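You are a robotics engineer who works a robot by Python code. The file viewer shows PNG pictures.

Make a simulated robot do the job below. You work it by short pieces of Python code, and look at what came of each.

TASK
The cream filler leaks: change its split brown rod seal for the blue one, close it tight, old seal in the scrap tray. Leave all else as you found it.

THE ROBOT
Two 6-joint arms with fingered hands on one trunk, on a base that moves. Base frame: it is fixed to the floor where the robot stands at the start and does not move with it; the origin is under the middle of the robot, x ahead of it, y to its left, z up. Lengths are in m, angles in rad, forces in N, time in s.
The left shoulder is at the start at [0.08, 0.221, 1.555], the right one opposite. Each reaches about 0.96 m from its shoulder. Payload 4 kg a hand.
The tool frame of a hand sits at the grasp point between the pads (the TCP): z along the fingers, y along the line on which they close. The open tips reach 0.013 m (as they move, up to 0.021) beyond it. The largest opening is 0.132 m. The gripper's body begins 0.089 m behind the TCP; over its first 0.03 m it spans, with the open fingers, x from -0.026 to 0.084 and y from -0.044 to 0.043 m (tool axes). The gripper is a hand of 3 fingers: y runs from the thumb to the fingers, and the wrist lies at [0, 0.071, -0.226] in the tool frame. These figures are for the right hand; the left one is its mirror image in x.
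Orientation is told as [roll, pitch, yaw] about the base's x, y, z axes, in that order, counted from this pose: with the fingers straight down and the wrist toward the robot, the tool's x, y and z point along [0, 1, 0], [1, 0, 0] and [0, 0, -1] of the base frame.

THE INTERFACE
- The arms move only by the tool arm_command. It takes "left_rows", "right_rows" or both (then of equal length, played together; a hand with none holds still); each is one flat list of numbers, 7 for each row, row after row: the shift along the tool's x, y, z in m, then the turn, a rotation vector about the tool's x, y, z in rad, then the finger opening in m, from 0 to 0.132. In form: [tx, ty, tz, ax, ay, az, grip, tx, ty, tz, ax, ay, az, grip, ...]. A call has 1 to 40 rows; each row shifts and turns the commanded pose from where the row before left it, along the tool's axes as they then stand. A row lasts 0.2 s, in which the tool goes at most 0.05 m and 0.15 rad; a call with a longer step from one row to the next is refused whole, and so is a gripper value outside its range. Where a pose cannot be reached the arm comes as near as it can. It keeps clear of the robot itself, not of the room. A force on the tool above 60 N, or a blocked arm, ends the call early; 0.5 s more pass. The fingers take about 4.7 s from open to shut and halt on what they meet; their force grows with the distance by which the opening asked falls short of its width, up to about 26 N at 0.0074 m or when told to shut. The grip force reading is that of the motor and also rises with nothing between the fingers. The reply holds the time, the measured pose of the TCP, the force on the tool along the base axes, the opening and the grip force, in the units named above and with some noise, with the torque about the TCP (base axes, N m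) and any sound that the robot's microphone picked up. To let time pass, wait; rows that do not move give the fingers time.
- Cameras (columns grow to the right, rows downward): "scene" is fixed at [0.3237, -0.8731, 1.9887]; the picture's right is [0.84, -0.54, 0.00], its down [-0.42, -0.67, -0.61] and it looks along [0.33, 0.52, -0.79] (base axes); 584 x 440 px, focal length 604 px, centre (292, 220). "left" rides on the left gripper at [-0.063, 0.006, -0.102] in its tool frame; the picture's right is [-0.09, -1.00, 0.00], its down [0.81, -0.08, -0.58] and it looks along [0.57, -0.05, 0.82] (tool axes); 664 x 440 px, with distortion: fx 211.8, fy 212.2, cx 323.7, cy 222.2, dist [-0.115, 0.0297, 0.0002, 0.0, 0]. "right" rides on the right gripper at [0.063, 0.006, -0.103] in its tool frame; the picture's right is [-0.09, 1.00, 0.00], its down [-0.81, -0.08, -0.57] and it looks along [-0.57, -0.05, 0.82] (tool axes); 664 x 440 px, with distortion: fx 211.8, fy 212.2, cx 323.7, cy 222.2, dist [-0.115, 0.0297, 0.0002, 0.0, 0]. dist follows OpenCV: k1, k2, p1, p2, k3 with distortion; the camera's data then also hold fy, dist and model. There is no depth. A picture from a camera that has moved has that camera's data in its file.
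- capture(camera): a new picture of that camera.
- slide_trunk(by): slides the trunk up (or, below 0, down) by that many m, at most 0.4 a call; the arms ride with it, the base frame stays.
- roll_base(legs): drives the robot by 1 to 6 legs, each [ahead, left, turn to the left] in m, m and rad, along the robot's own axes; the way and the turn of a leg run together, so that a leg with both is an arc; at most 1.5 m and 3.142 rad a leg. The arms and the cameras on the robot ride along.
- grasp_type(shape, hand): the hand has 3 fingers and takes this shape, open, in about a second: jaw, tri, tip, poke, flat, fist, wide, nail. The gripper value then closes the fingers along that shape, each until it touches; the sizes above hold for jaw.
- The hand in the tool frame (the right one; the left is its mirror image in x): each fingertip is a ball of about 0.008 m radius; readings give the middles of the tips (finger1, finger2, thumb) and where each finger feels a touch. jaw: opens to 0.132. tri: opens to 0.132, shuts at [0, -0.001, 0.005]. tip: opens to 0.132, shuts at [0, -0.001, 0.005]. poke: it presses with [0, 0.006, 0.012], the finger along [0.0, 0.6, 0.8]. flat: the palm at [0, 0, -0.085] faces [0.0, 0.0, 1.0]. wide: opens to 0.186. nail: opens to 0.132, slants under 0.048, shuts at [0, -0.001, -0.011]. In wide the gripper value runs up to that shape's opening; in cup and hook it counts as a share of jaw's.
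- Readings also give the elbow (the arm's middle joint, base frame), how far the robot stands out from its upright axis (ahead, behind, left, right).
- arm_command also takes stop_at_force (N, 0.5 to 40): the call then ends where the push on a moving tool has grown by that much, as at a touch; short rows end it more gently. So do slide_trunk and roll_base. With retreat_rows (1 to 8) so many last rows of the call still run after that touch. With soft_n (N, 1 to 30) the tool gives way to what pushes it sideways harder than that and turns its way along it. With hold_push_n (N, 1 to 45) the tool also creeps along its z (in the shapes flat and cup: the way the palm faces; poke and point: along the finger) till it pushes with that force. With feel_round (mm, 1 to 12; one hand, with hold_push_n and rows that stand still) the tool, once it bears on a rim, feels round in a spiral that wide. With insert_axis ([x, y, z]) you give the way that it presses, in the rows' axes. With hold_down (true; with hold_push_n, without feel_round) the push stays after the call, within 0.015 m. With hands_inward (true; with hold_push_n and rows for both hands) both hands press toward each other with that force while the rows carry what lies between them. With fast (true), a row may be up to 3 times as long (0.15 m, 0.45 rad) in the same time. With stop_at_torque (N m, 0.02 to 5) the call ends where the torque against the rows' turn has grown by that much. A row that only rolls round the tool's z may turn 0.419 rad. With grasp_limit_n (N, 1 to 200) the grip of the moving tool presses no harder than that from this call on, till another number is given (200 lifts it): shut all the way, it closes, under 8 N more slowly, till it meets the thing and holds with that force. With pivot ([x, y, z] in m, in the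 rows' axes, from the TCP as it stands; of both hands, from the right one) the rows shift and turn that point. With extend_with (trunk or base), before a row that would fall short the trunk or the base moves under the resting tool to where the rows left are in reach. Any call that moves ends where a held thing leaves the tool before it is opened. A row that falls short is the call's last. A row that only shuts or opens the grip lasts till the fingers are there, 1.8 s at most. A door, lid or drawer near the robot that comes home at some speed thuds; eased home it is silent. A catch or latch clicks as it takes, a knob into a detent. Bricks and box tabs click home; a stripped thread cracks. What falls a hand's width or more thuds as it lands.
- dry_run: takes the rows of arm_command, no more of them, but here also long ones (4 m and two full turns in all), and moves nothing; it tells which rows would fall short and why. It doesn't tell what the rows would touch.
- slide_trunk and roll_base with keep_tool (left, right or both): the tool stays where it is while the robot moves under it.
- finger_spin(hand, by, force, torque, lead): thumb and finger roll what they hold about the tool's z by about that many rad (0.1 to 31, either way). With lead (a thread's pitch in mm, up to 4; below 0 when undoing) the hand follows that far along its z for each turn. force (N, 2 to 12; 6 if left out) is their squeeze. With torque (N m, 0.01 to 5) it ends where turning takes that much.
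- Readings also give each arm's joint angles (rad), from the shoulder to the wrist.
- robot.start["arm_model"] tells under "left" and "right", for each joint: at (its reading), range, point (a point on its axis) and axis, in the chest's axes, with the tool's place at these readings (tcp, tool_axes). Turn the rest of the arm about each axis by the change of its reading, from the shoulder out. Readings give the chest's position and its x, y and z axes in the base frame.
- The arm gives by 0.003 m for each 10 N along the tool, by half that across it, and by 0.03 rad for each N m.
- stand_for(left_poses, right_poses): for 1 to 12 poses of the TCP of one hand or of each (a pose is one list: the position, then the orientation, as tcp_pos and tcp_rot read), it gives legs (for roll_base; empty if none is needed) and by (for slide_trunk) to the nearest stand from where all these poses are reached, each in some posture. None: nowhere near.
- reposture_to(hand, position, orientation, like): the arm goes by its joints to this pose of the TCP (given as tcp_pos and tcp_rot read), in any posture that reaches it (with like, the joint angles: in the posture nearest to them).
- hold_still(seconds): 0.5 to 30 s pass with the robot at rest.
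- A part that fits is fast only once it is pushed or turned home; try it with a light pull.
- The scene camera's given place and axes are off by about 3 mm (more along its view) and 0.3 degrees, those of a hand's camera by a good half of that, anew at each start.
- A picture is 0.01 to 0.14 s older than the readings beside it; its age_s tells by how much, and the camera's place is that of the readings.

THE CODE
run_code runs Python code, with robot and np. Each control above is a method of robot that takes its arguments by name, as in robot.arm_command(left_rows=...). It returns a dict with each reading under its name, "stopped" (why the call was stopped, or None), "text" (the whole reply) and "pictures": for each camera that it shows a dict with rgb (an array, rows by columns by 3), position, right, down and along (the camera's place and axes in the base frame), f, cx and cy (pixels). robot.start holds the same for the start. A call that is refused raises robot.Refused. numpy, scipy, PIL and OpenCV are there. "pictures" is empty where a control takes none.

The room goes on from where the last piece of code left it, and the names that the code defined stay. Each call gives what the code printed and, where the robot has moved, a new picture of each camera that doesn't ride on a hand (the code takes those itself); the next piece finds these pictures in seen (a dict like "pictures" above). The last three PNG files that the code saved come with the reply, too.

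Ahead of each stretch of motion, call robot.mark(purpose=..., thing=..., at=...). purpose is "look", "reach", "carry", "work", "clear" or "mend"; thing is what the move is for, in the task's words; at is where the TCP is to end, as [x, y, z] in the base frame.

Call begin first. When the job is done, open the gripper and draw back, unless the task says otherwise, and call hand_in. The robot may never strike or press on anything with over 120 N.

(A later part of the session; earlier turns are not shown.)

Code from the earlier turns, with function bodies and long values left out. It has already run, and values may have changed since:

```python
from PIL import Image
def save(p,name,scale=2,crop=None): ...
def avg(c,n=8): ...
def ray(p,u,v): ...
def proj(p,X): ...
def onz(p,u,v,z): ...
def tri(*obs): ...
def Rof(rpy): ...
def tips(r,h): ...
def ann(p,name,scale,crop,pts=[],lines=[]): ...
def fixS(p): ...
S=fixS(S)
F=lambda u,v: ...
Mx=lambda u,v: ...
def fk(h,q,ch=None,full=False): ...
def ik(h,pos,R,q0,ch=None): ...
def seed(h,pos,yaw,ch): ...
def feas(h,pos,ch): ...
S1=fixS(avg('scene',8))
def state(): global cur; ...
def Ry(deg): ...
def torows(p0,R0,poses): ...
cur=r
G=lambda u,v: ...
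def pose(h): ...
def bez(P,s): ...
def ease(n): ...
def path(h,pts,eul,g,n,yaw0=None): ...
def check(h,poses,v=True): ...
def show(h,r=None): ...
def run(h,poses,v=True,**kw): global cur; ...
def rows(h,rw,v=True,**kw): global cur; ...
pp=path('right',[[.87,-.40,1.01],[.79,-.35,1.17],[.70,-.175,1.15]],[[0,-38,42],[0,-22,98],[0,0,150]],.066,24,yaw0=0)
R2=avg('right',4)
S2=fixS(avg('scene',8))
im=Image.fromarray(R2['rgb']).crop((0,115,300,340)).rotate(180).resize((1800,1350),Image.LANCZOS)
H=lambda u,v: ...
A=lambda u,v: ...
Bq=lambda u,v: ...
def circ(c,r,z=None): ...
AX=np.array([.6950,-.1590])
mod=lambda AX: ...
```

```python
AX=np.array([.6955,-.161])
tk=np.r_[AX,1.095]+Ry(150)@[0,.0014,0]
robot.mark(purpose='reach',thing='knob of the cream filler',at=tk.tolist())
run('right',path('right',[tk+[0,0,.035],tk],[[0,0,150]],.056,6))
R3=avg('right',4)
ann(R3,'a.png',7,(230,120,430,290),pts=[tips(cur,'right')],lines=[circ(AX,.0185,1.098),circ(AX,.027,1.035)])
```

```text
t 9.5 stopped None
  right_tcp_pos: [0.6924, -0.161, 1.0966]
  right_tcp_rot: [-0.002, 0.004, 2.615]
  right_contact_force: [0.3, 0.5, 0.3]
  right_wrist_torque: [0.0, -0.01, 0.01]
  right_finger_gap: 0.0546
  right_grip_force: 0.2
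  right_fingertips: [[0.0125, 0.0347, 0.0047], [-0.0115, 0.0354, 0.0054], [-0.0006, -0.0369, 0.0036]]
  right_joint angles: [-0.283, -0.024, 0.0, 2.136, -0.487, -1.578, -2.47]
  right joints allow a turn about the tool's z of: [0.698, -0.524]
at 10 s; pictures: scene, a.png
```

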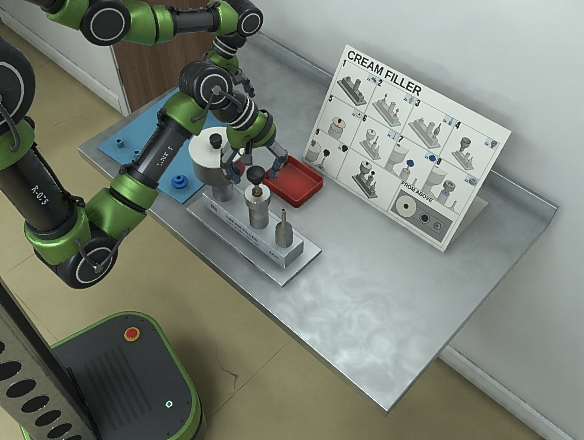

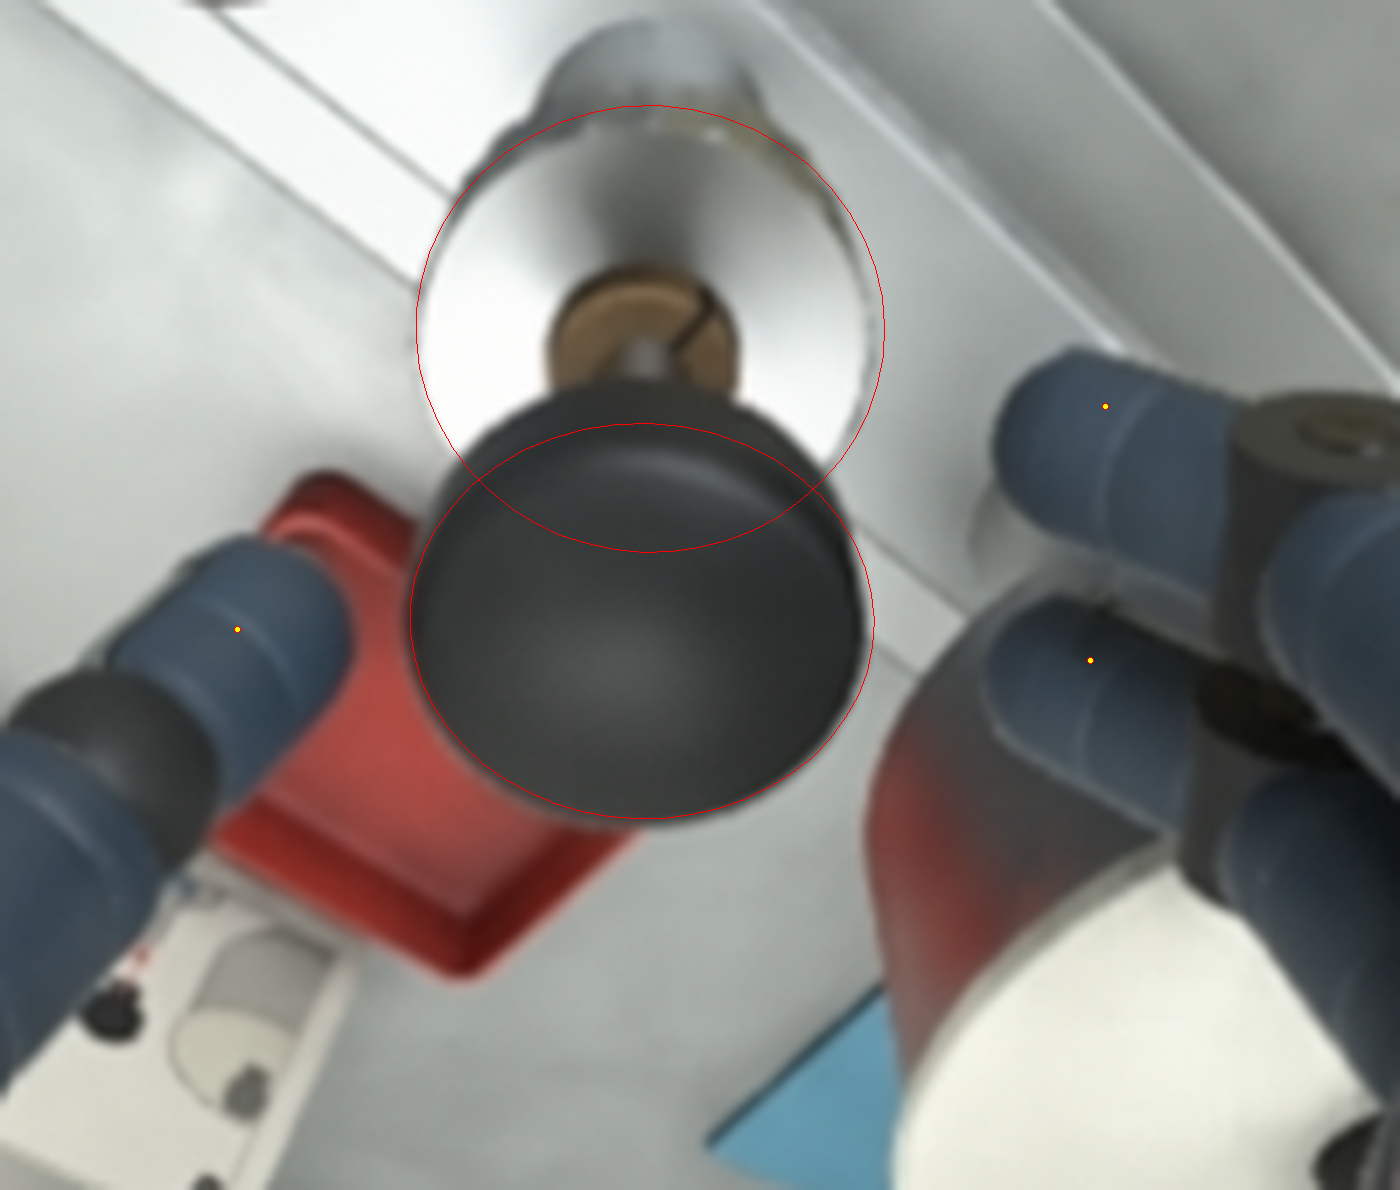

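```python
print(cur['chest position'],cur['chest axes'])
AX=np.array([.6958,-.1608])
tk=np.r_[AX,1.095]+Ry(150)@[0,.0012,0]
run('right',[(tk,Ry(150),.045),(tk,Ry(150),.0),(tk,Ry(150),.0),(tk,Ry(150),.0)],grasp_limit_n=20)
print(cur['text'])
R4=avg('right',4)
ann(R4,'a.png',7,(230,120,430,290),pts=[tips(cur,'right')],lines=[circ(AX,.018,1.098),circ(AX,.026,1.035)])
S3=fixS(avg('scene',6));save(S3,'b.png',12,(210,130,310,240))
```

```text
[0.222, 0.0, 1.5553] [[1.0, 0.0014, -0.0027], [-0.0014, 1.0, -0.0002], [0.0027, 0.0002, 1.0]]
t 11.8 stopped None
  right_tcp_pos: [0.694, -0.1598, 1.0944]
  right_tcp_rot: [0.0, -0.005, 2.621]
  right_contact_force: [-0.7, -0.6, 0.2]
  right_mean force: [0.07, 0.2, -0.1]
  right_wrist_torque: [-0.04, 0.01, -0.02]
  right_finger_gap: 0.0313
  right_grip_force: 14.1
  right_fingertips: [[0.0116, 0.023, 0.0051], [-0.0119, 0.0188, 0.0054], [-0.0004, -0.0253, 0.0035]]
  right_touch: [[0.0097, 0.0174, 0.0041], [-0.0084, 0.0149, 0.0044], [0.0013, -0.0185, 0.0042]]
  right_joint angles: [-0.278, -0.017, 0.0, 2.124, -0.476, -1.576, -2.475]
  right joints allow a turn about the tool's z of: [0.698, -0.524]
time: 11.8
left_tcp_pos: [0.8202, 0.2222, 0.9405]
left_tcp_rot: [0.0, 0.005, 0.002]
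left_contact_force: [0.5, 0.3, 0.5]
left_mean force: [0.29, -0.21, 0.12]
left_wrist_torque: [0.02, -0.02, 0.01]
left_finger_gap: 0.132
left_grip_force: 0.1
left_shape: jaw
left_fingertips: [[-0.0124, 0.0731, 0.0046], [0.0124, 0.0739, 0.005], [0.0004, -0.0745, 0.0036]]
left_joint angles: [0.0, 0.689, 0.0, 0.63, 0.0, -2.018, 0.0]
left_elbow: [0.5655, 0.2191, 1.2935]
right_tcp_pos: [0.694, -0.1598, 1.0944]
right_tcp_rot: [0.0, -0.005, 2.621]
right_contact_force: [-0.7, -0.6, 0.2]
right_mean force: [0.07, 0.2, -0.1]
right_wrist_torque: [-0.04, 0.01, -0.02]
right_finger_gap: 0.0313
right_grip_force: 14.1
right_shape: jaw
right_fingertips: [[0.0116, 0.023, 0.0051], [-0.0119, 0.0188, 0.0054], [-0.0004, -0.0253, 0.0035]]
right_touch: [[0.0097, 0.0174, 0.0041], [-0.0084, 0.0149, 0.0044], [0.0013, -0.0185, 0.0042]]
right_joint angles: [-0.278, -0.017, 0.0, 2.124, -0.476, -1.576, -2.475]
right_elbow: [0.3294, -0.2125, 1.1778]
right joints allow a turn about the tool's z of: [0.698, -0.524]
trunk travel left (down, up): [-0.808, 0.032]
robot x, y, heading: [0.2195, 0.002, 0.002]
stands out: [0.727, 0.29, 0.293, 0.309]
chest position: [0.222, 0.0, 1.5552]
chest axes: [[1.0, 0.0014, -0.0027], [-0.0014, 1.0, -0.0001], [0.0027, 0.0001, 1.0]]
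at 12 s; pictures: scene, a.png, b.png
```

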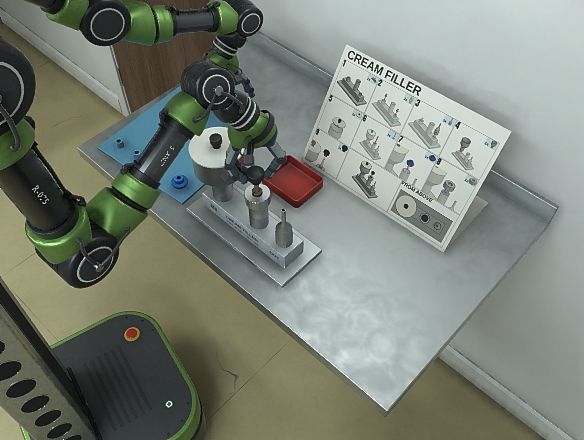

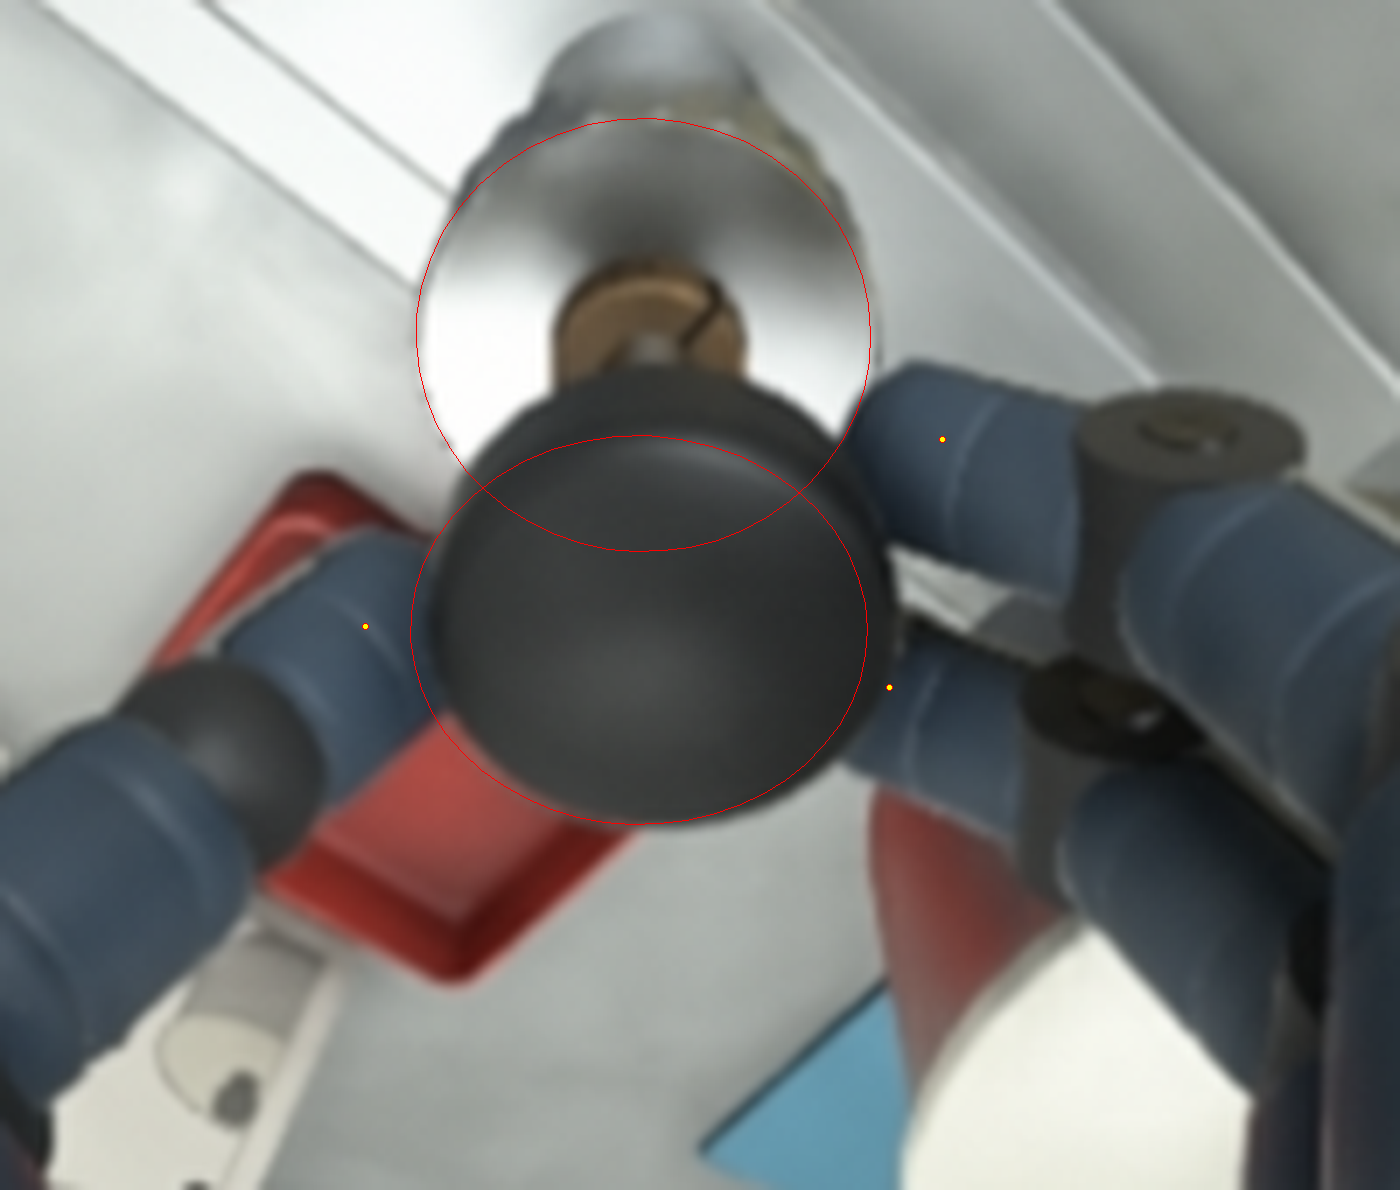

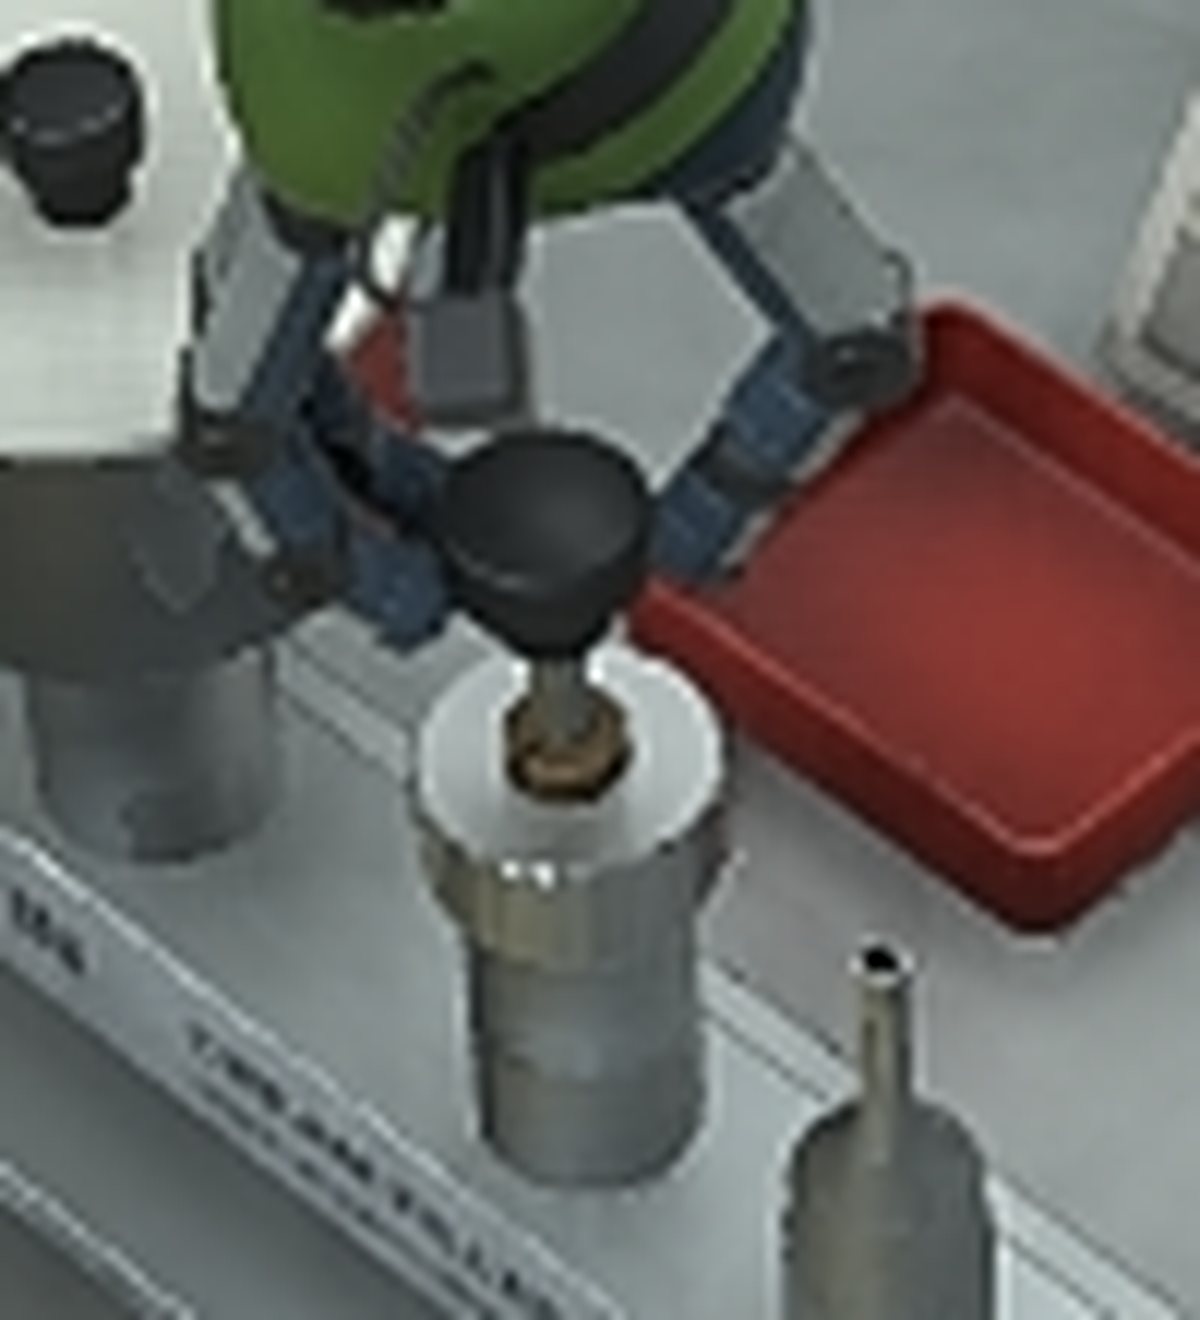

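```python
def ctr(h,r=None):
    r=r or cur;T=np.array(r[h+'_fingertips'])
    A_=np.c_[2*T[:,:2],np.ones(3)];s=np.linalg.solve(A_,(T[:,:2]**2).sum(1));c=np.r_[s[:2],T[:,2].mean()]
    return c,round(float(np.sqrt(s[2]+s[0]**2+s[1]**2)),4),np.array(r[h+'_tcp_pos'])+Rof(r[h+'_tcp_rot'])@c
print(ctr('right'))
knob_home=cur
robot.mark(purpose='work',thing='knob of the cream filler',at=[0.694,-0.160,1.107])
rows('right',[[0,0,-.002,0,0,0,0]]*6+[[0]*7]*2,stop_at_force=14)
print(ctr('right'))
R5=avg('right',4)
ann(R5,'a.png',7,(230,120,430,290),pts=[tips(cur,'right')],lines=[circ(AX,.026,1.035)])
S3=fixS(avg('scene',6));save(S3,'b.png',12,(210,130,310,240))
```

```text
(array([ 0.0037, -0.0007,  0.0047]), 0.025, array([ 0.6927, -0.1633,  1.0897]))
t 13.6 stopped None
  right_tcp_pos: [0.6955, -0.1602, 1.1064]
  right_tcp_rot: [0.0, -0.005, 2.621]
  right_contact_force: [-0.5, -0.4, -0.4]
  right_mean force: [0.22, 0.16, -0.73]
  right_wrist_torque: [0.03, 0.0, -0.03]
  right_finger_gap: 0.0313
  right_grip_force: 19.7
  right_fingertips: [[0.0122, 0.022, 0.0054], [-0.0119, 0.0188, 0.0054], [-0.0004, -0.0253, 0.0035]]
  right_touch: [[0.0093, 0.0165, 0.0044], [-0.0085, 0.0141, 0.0038], [0.0011, -0.0196, 0.0034]]
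  right_joint angles: [-0.279, -0.003, 0.0, 2.147, -0.478, -1.609, -2.492]
  right joints allow a turn about the tool's z of: [0.698, -0.524]
(array([ 0.003 , -0.0009,  0.0048]), 0.0247, array([ 0.6948, -0.1632,  1.1016]))
at 14 s; pictures: scene, a.png, b.png
```

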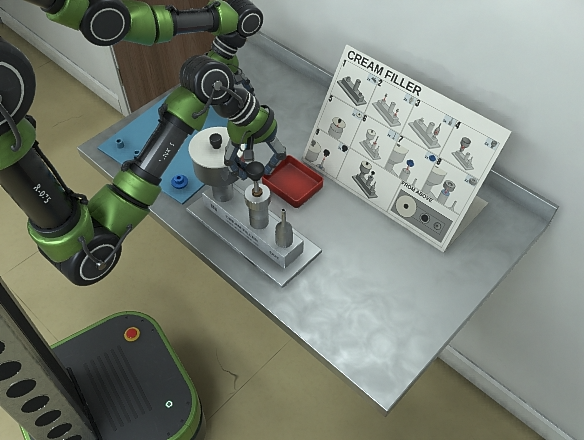

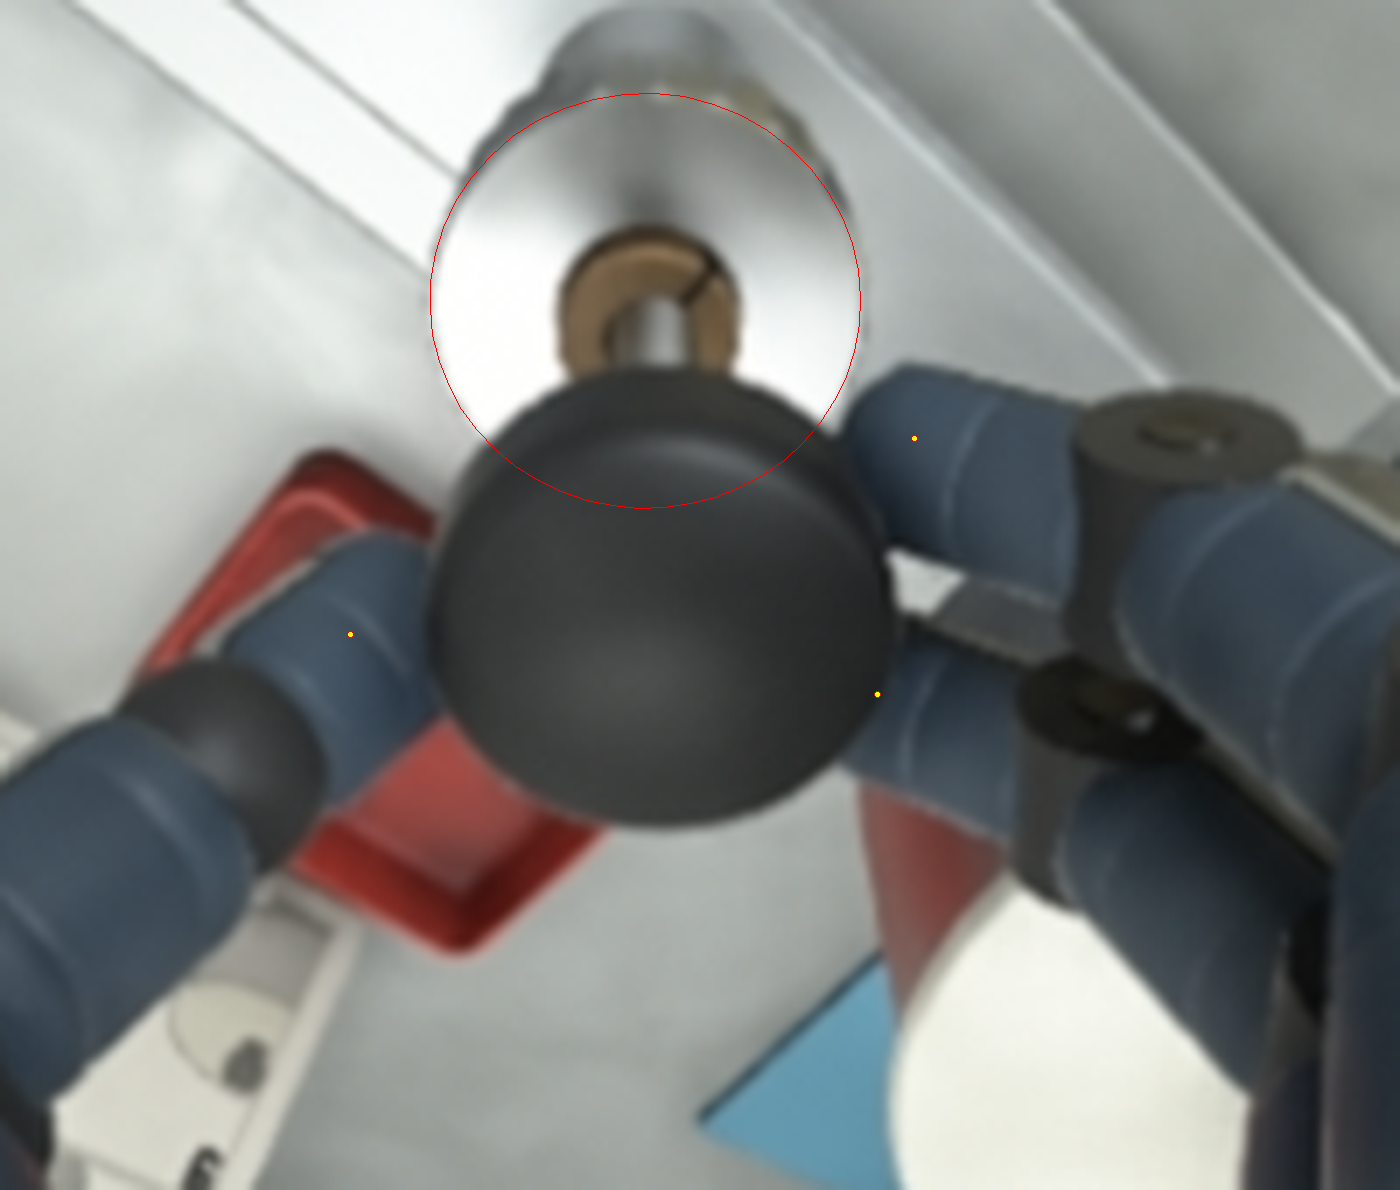

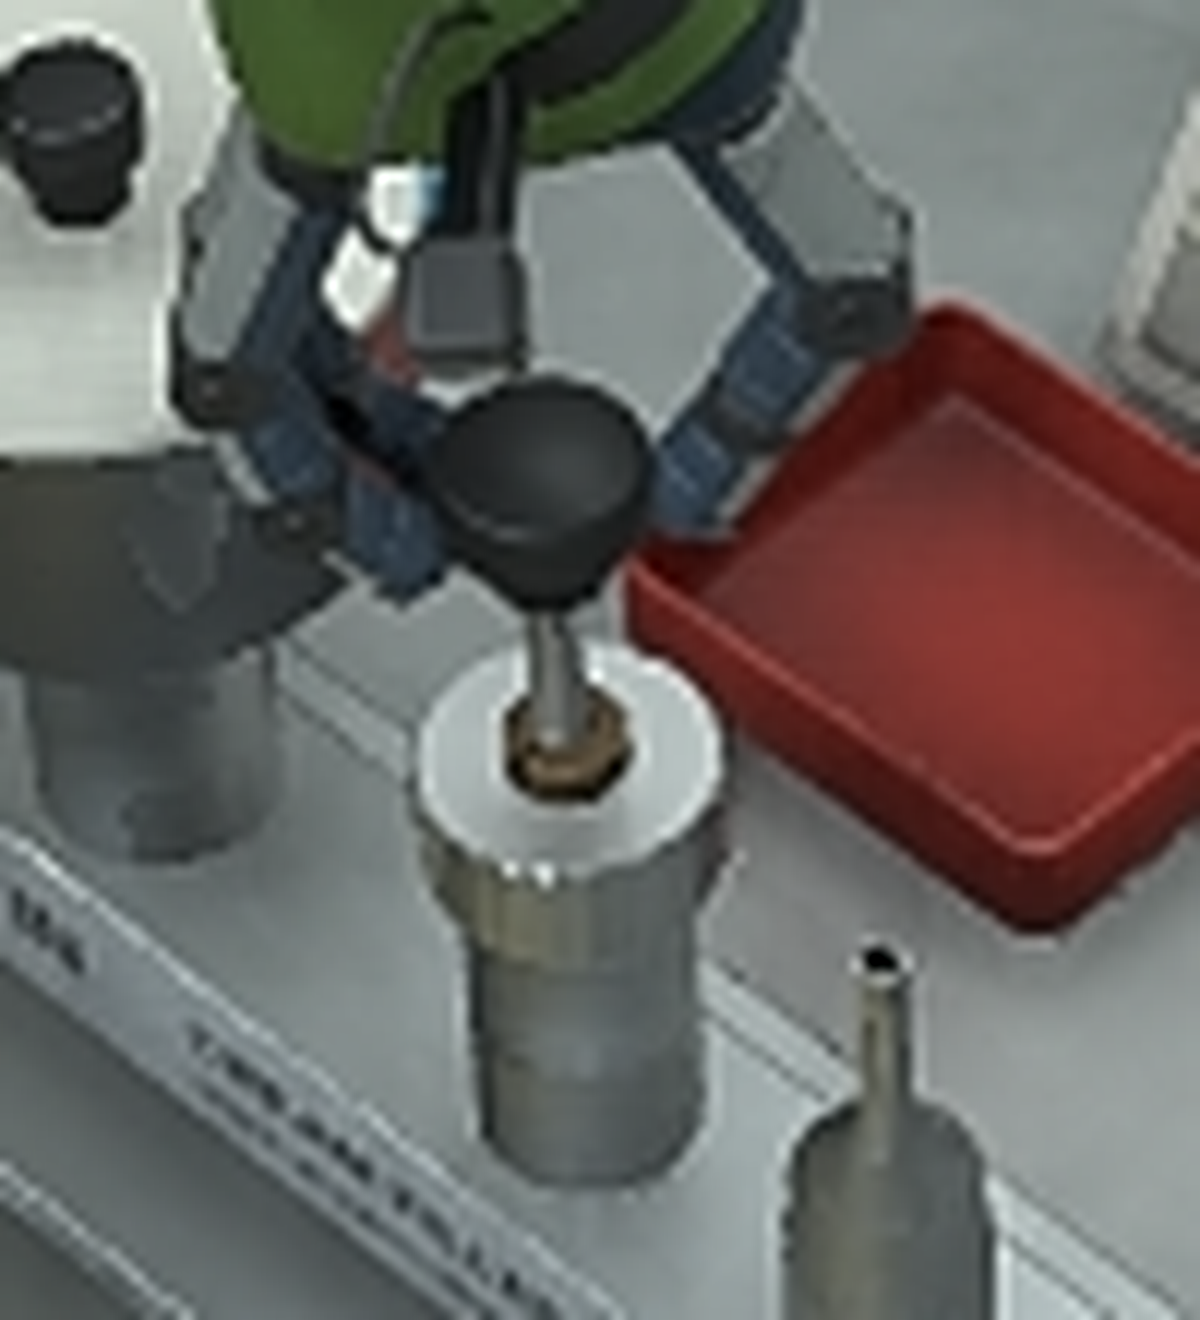

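```python
cur=robot.hold_still(seconds=1.0);show('right');print(cur['left_mean force'] if 'left_mean force' in cur else cur['left_contact_force'])
S4=fixS(avg('scene',16))
a=Image.fromarray(S2['rgb']).crop((240,158,276,204)).resize((720,920),Image.BICUBIC);b=Image.fromarray(S4['rgb']).crop((240,158,276,204)).resize((720,920),Image.BICUBIC)
im=Image.new('RGB',(1440,920));im.paste(a,(0,0));im.paste(b,(720,0));im.save('a.png')
```

```text
t 14.6 stopped None
  right_tcp_pos: [0.6955, -0.1602, 1.1064]
  right_tcp_rot: [0.0, -0.005, 2.621]
  right_contact_force: [0.2, 0.8, -2.0]
  right_mean force: [-0.28, 0.31, -1.43]
  right_wrist_torque: [0.0, 0.02, 0.02]
  right_finger_gap: 0.0313
  right_grip_force: 19.8
  right_fingertips: [[0.0122, 0.022, 0.0054], [-0.0119, 0.0188, 0.0054], [-0.0004, -0.0253, 0.0035]]
  right_touch: [[0.0101, 0.0167, 0.0045], [-0.0083, 0.0138, 0.0038], [0.0014, -0.0183, 0.0033]]
  right_joint angles: [-0.279, -0.003, 0.0, 2.147, -0.478, -1.609, -2.492]
[0.21, -0.26, 0.05]
at 15 s; pictures: scene, a.png
```

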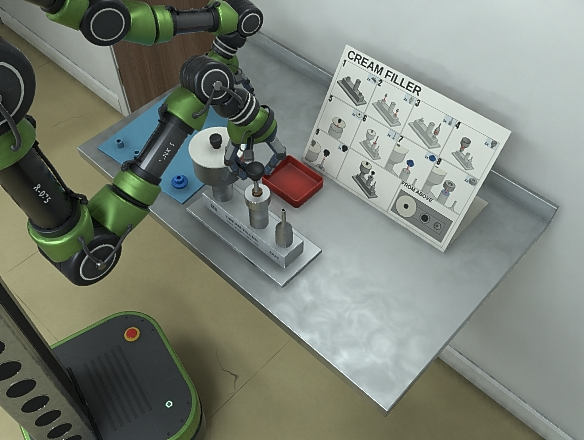

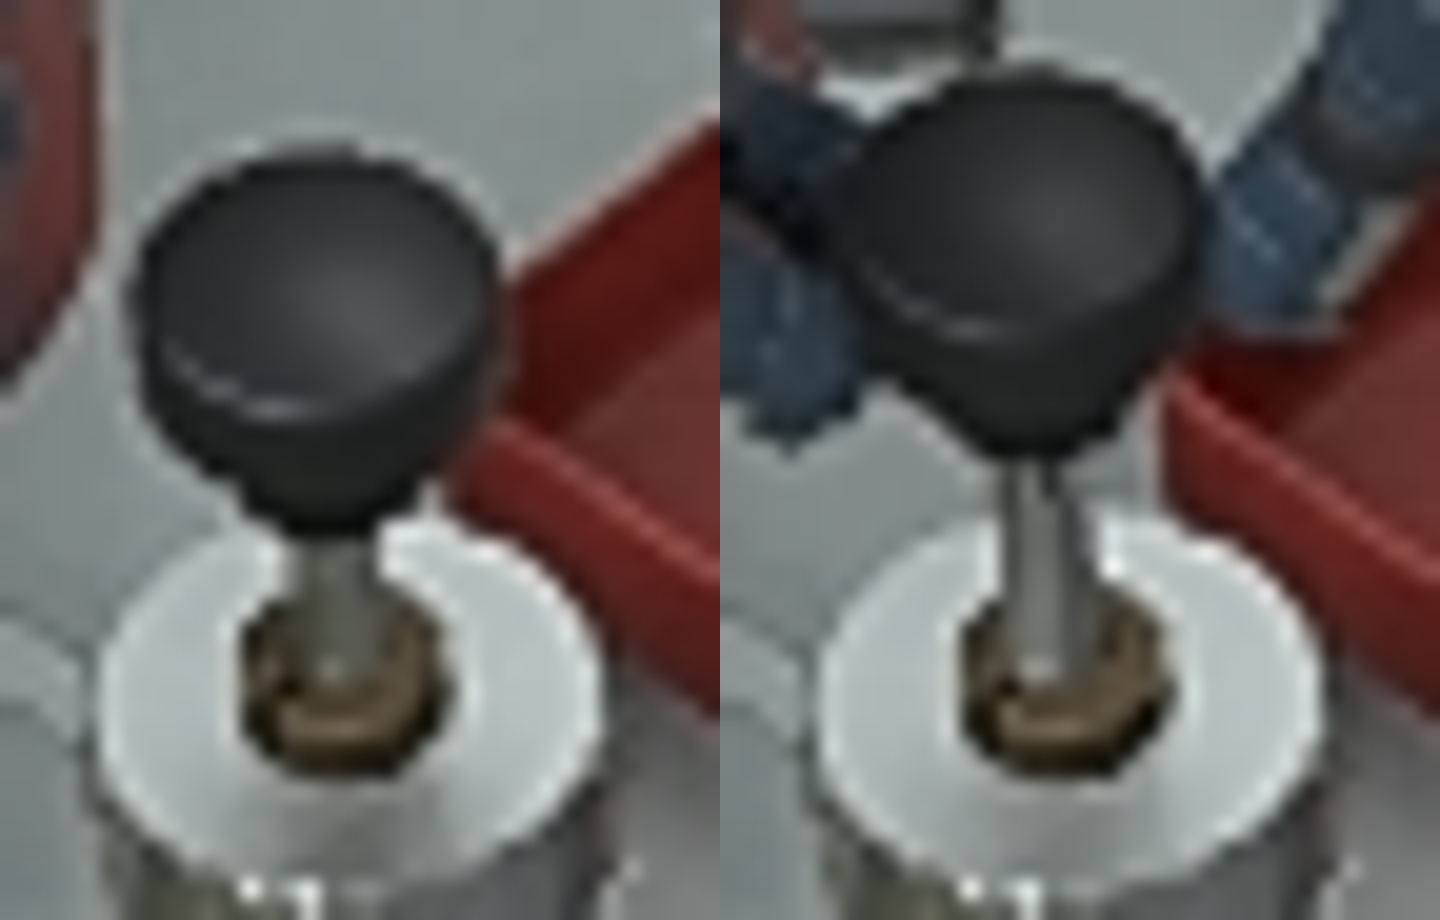

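```python
robot.mark(purpose='work',thing='knob of the cream filler',at=[0.695,-0.160,1.18])
rw=[[0,0,-.004,0,0,0,0]]*22+[[0]*7]*2
print(robot.dry_run(right_rows=np.ravel(rw).tolist())['text'])
rows('right',rw,stop_at_force=5)
print(ctr('right'))
R6=avg('right',4)
ann(R6,'a.png',7,(230,90,430,260),lines=[circ(AX,.026,1.035)])
S3=fixS(avg('scene',6));save(S3,'b.png',12,(210,110,310,230))
```

```text
every row is in reach
right fingertips at the last pose, as now bent (base frame): [[0.67, -0.159, 1.189], [0.685, -0.14, 1.189], [0.717, -0.172, 1.191]]
t 18.0 stopped stopped in row 15 (right hand): the force on the tool changed by as much as was asked; the commanded pose now lies on the row's line, as far along as the tool got
  right_tcp_pos: [0.6941, -0.1617, 1.1553]
  right_tcp_rot: [-0.001, -0.003, 2.621]
  right_contact_force: [-0.1, 0.9, -0.3]
  right_wrist_torque: [0.0, -0.05, 0.0]
  right_finger_gap: 0.0314
  right_grip_force: 20.5
  right_fingertips: [[0.0122, 0.022, 0.0054], [-0.0119, 0.0188, 0.0054], [-0.0004, -0.0253, 0.0035]]
  right_touch: [[0.01, 0.0168, 0.0041], [-0.0087, 0.014, 0.0037], [0.0011, -0.019, 0.0022]]
  right_joint angles: [-0.279, 0.068, 0.0, 2.229, -0.485, -1.745, -2.564]
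  right joints allow a turn about the tool's z of: [0.524, -0.524]
  heard: pop
  stopped in row 15 (right hand): the force on the tool changed by as much as was asked; the commanded pose now lies on the row's line, as far along as the tool got
(array([ 0.003 , -0.0009,  0.0048]), 0.0247, array([ 0.6934, -0.1647,  1.1505]))
at 18 s; pictures: scene, a.png, b.png
```

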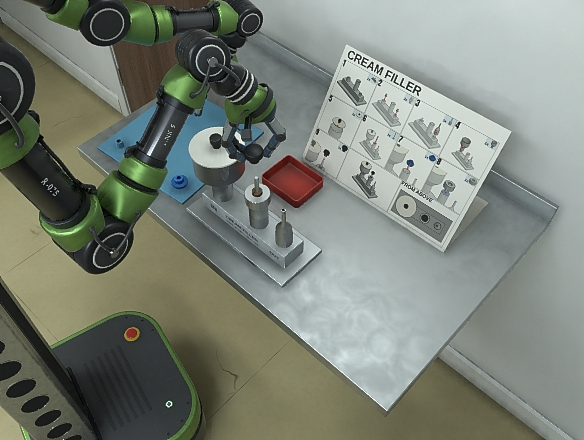

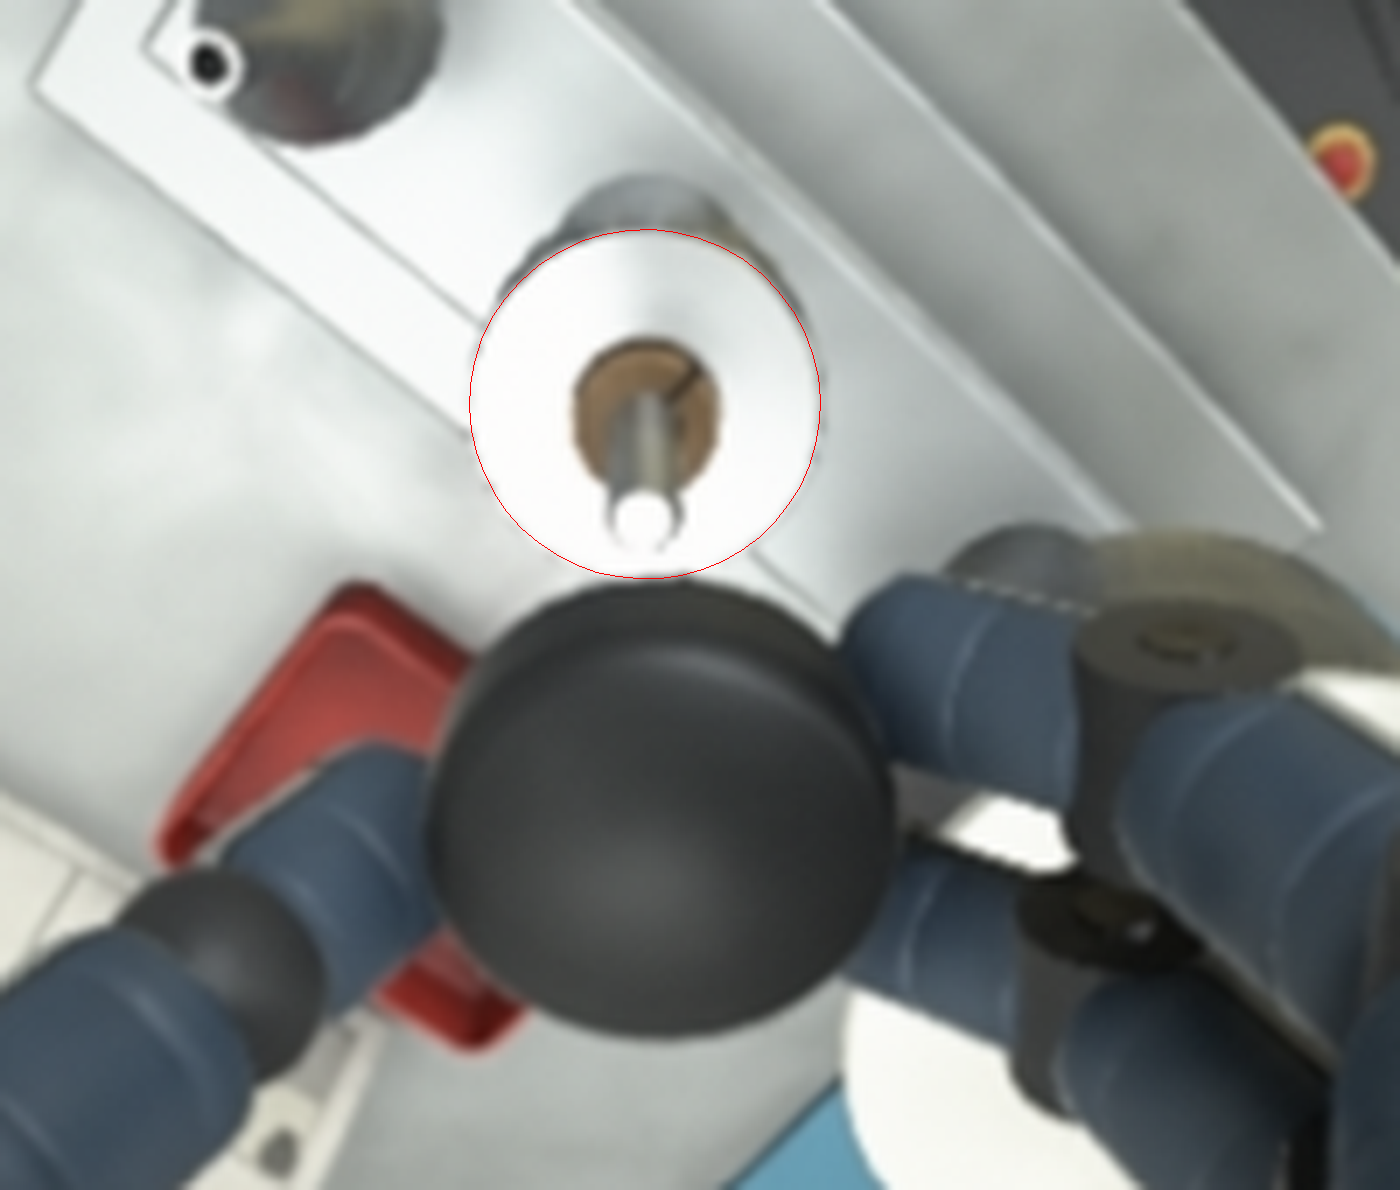

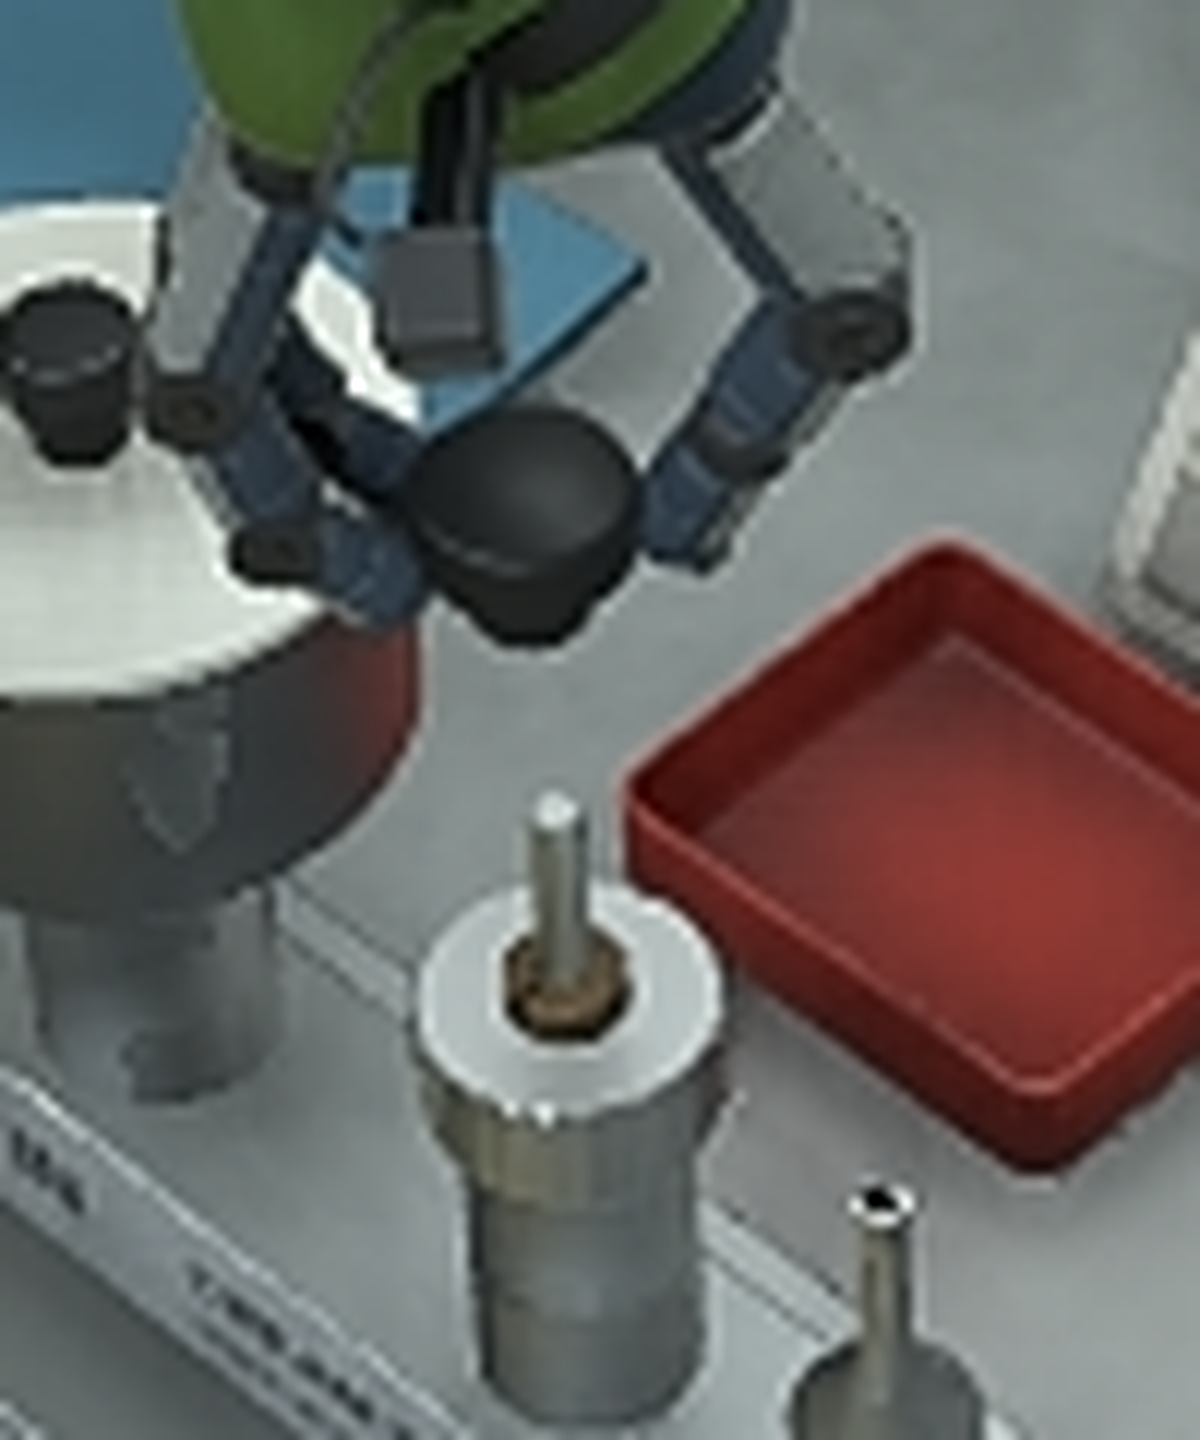

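```python
knob_up=cur; S5=S3
rodtop,e=tri((S5,210+555/12-.5,110+808/12-.5),(R6,230+644/7-.5,90+519/7-.5));print(rodtop,e)
pr=path('right',[[.71,-.33,1.17],[.75,-.50,1.10],[.76,-.52,.975]],[[0,0,112]],0,14,yaw0=150)
check('right',pr)
q,e=ik('right',pr[-1][0],pr[-1][1],cur['right_joint angles']);print(proj(S,fk('right',q,full=True)[2]))
pl=path('left',[[.90,.23,1.04],[.74,.20,1.24],[.70,-.14,1.23],[.695,-.161,1.135]],[[5,-48,-45],[10,-35,-105],[0,-3,-175],[0,0,-206]],.072,34,yaw0=0)
check('left',pl)
```

```text
[ 0.6947 -0.1623  1.0856] [0.0001, 0.0001]
[ 0.6951 -0.172   1.1561] [ -0.  -0. 149.] [-0.24  0.08  0.    2.22 -0.47 -1.73 -2.58] 0.0
[ 0.6978 -0.1971  1.1572] [ -0.  -0. 147.] [-0.17  0.07  0.    2.22 -0.45 -1.73 -2.6 ] 0.0
[ 0.7026 -0.2366  1.1563] [ -0.  -0. 144.] [-0.07  0.08  0.    2.21 -0.42 -1.71 -2.64] 0.0
[ 0.7087 -0.2796  1.1519] [ -0.  -0. 141.] [ 0.05  0.09  0.    2.18 -0.39 -1.67 -2.67] 0.0
[ 0.7153 -0.3209  1.1439] [ -0.  -0. 138.] [ 0.15  0.11  0.    2.13 -0.37 -1.63 -2.69] 0.0
[ 0.7223 -0.3601  1.1324] [ -0.  -0. 134.] [ 0.24  0.13  0.    2.06 -0.35 -1.58 -2.69] 0.0
[ 0.7293 -0.3965  1.1175] [ -0.  -0. 131.] [ 0.31  0.16  0.    1.98 -0.34 -1.52 -2.69] 0.0
[ 0.7361 -0.4294  1.0995] [ -0.  -0. 128.] [ 0.37  0.19  0.    1.88 -0.34 -1.46 -2.67] 0.0
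[ 0.7426 -0.4583  1.0783] [ -0.  -0. 124.] [ 0.42  0.21  0.    1.78 -0.35 -1.39 -2.63] 0.0
[ 0.7486 -0.4826  1.0542] [ -0.  -0. 121.] [ 0.45  0.24  0.    1.67 -0.37 -1.32 -2.58] 0.0
[ 0.7537 -0.5015  1.0272] [ -0.  -0. 118.] [ 0.48  0.27  0.    1.55 -0.4  -1.25 -2.52] 0.0
[ 0.7575 -0.5136  1.0005] [ -0.  -0. 115.] [ 0.49  0.29  0.    1.44 -0.43 -1.18 -2.44] 0.0
[ 0.7593 -0.5186  0.9826] [ -0.  -0. 113.] [ 0.49  0.31  0.    1.37 -0.46 -1.14 -2.38] 0.0
[ 0.76  -0.52   0.975] [  0.   0. 112.] [ 0.49  0.31  0.    1.34 -0.47 -1.13 -2.36] 0.0
max step 0.04360625721843983 0.058441943995497694
every row is in reach
right fingertips at the last pose, as now bent (base frame): [[0.742, -0.503, 0.97], [0.766, -0.496, 0.97], [0.771, -0.542, 0.972]]
[[-83.2916 -13.2225]
 [-38.1557  71.704 ]
 [ 24.7664 139.3049]
 [149.4352 244.5483]
 [222.3904 250.3643]
 [365.2433 234.4171]
 [385.4309 266.2429]]
[0.8222 0.2225 0.9436] [ 0. -1. -1.] [-0.    0.7   0.    0.61 -0.02 -1.99 -0.02] 0.0
[0.8272 0.2229 0.9511] [ 1. -4. -5.] [-0.01  0.65  0.    0.74 -0.05 -2.01 -0.07] 0.0025
[0.8332 0.2231 0.9637] [  1.  -9. -10.] [-0.02  0.57  0.    0.91 -0.11 -2.01 -0.17] 0.0061
[0.8377 0.2226 0.9785] [  2. -14. -16.] [-0.02  0.5   0.    1.08 -0.15 -2.01 -0.29] 0.006
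[0.8399 0.2212 0.9939] [  2. -18. -22.] [-0.02  0.44  0.    1.22 -0.19 -2.01 -0.41] 0.0034
[0.8402 0.2186 1.0097] [  3. -21. -29.] [-0.01  0.4   0.    1.33 -0.21 -2.01 -0.53] 0.0004
[0.8387 0.2149 1.0257] [  3. -24. -35.] [-0.01  0.37  0.    1.42 -0.22 -2.   -0.65] 0.0
[0.8357 0.2099 1.0418] [  4. -26. -42.] [-0.    0.35  0.    1.5  -0.22 -1.99 -0.78] 0.0
[0.8315 0.2034 1.0577] [  4. -27. -49.] [ 0.    0.34  0.    1.56 -0.22 -2.   -0.9 ] 0.0
[0.8261 0.1956 1.0732] [  5. -29. -56.] [ 0.    0.33  0.    1.62 -0.22 -2.   -1.03] 0.0
[0.8198 0.1863 1.0884] [  5. -29. -63.] [-0.    0.33  0.    1.66 -0.22 -2.01 -1.15] 0.0014
[0.8128 0.1756 1.1029] [  5. -30. -70.] [-0.01  0.33  0.    1.7  -0.21 -2.01 -1.26] 0.005
[0.8052 0.1634 1.1167] [  5. -29. -78.] [-0.03  0.33  0.    1.73 -0.21 -2.01 -1.38] 0.0091
[0.7972 0.1498 1.1296] [  5. -29. -85.] [-0.05  0.34  0.    1.75 -0.22 -2.01 -1.49] 0.0132
[0.789  0.1349 1.1416] [  5. -28. -92.] [-0.08  0.34  0.    1.78 -0.23 -2.01 -1.6 ] 0.017
[0.7806 0.1187 1.1525] [   5.  -27. -100.] [-0.12  0.35  0.    1.79 -0.24 -2.01 -1.7 ] 0.0199
[0.7722 0.1013 1.1622] [   5.  -26. -107.] [-0.17  0.36  0.    1.81 -0.26 -2.01 -1.8 ] 0.0216
[0.7639 0.083  1.1707] [   5.  -24. -115.] [-0.22  0.37  0.    1.82 -0.28 -2.01 -1.89] 0.0218
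[0.7558 0.0637 1.178 ] [   5.  -23. -122.] [-0.27  0.39  0.    1.83 -0.3  -2.01 -1.98] 0.0202
[0.748  0.0437 1.1838] [   4.  -21. -129.] [-0.33  0.4   0.    1.84 -0.32 -2.01 -2.07] 0.0166
[0.7406 0.0233 1.1883] [   4.  -19. -137.] [-0.4   0.42  0.    1.85 -0.35 -2.01 -2.15] 0.0108
[0.7337 0.0025 1.1914] [   4.  -17. -144.] [-0.46  0.43  0.    1.85 -0.37 -2.01 -2.23] 0.0029
[ 0.7272 -0.0184  1.1929] [   3.  -15. -151.] [-0.52  0.44  0.    1.85 -0.38 -1.98 -2.3 ] 0.0
[ 0.7213 -0.039   1.1931] [   3.  -13. -158.] [-0.57  0.44  0.    1.84 -0.39 -1.94 -2.37] 0.0
[ 0.7159 -0.0591  1.1917] [   2.  -11. -164.] [-0.62  0.44  0.    1.83 -0.39 -1.89 -2.43] 0.0
[ 0.7112 -0.0785  1.1889] [   2.   -9. -171.] [-0.67  0.44  0.    1.82 -0.39 -1.84 -2.48] 0.0
[ 0.7071 -0.0968  1.1847] [   1.   -7. -177.] [-0.71  0.44  0.    1.81 -0.38 -1.78 -2.54] 0.0
[ 0.7036 -0.1135  1.179 ] [  1.  -5. 177.] [-0.75  0.43  0.    1.8  -0.37 -1.72 -2.59] 0.0
[ 0.7007 -0.1285  1.172 ] [  1.  -4. 172.] [-0.77  0.42  0.    1.78 -0.35 -1.65 -2.64] 0.0
[ 0.6985 -0.1412  1.1636] [  0.  -2. 166.] [-0.79  0.41  0.    1.77 -0.32 -1.59 -2.69] 0.0
[ 0.6967 -0.1512  1.154 ] [  0.  -1. 161.] [-0.81  0.4   0.    1.75 -0.29 -1.53 -2.74] 0.0
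[ 0.6957 -0.1577  1.1443] [  0.  -0. 157.] [-0.81  0.39  0.    1.74 -0.26 -1.48 -2.79] 0.0
[ 0.6952 -0.1603  1.1378] [  0.  -0. 155.] [-0.81  0.38  0.    1.73 -0.24 -1.45 -2.82] 0.0
[ 0.695 -0.161  1.135] [  0.   0. 154.] [-0.81  0.37  0.    1.73 -0.23 -1.44 -2.83] 0.0
max step 0.022233105667843762 0.1338995191626325
left hand would fall short: row 2, 3, 4, 5, 6, 7, 8, 9, 10, 12, 16, 17, 18, 19, 20, 21, 22, 23, 24, 25, 26, 27, 28, 29, 30, 31, 32, 33 (row 2: joint 5 at its end (1 is at the shoulder); short by 0.01 m and 0.087 rad; no clear posture reaches the last pose from here; it does with the base -0.071 m ahead and -0.071 to the left; it does with the tool turned by [-0.489, -0.175, 0.0] rad about the base axes; with extend_with the robot looks for a place from which the rows are in reach)
left fingertips at the last pose, as now bent (base frame): [[0.631, -0.118, 1.13], [0.621, -0.14, 1.13], [0.76, -0.195, 1.132]]
at 18 s; pictures: scene
```

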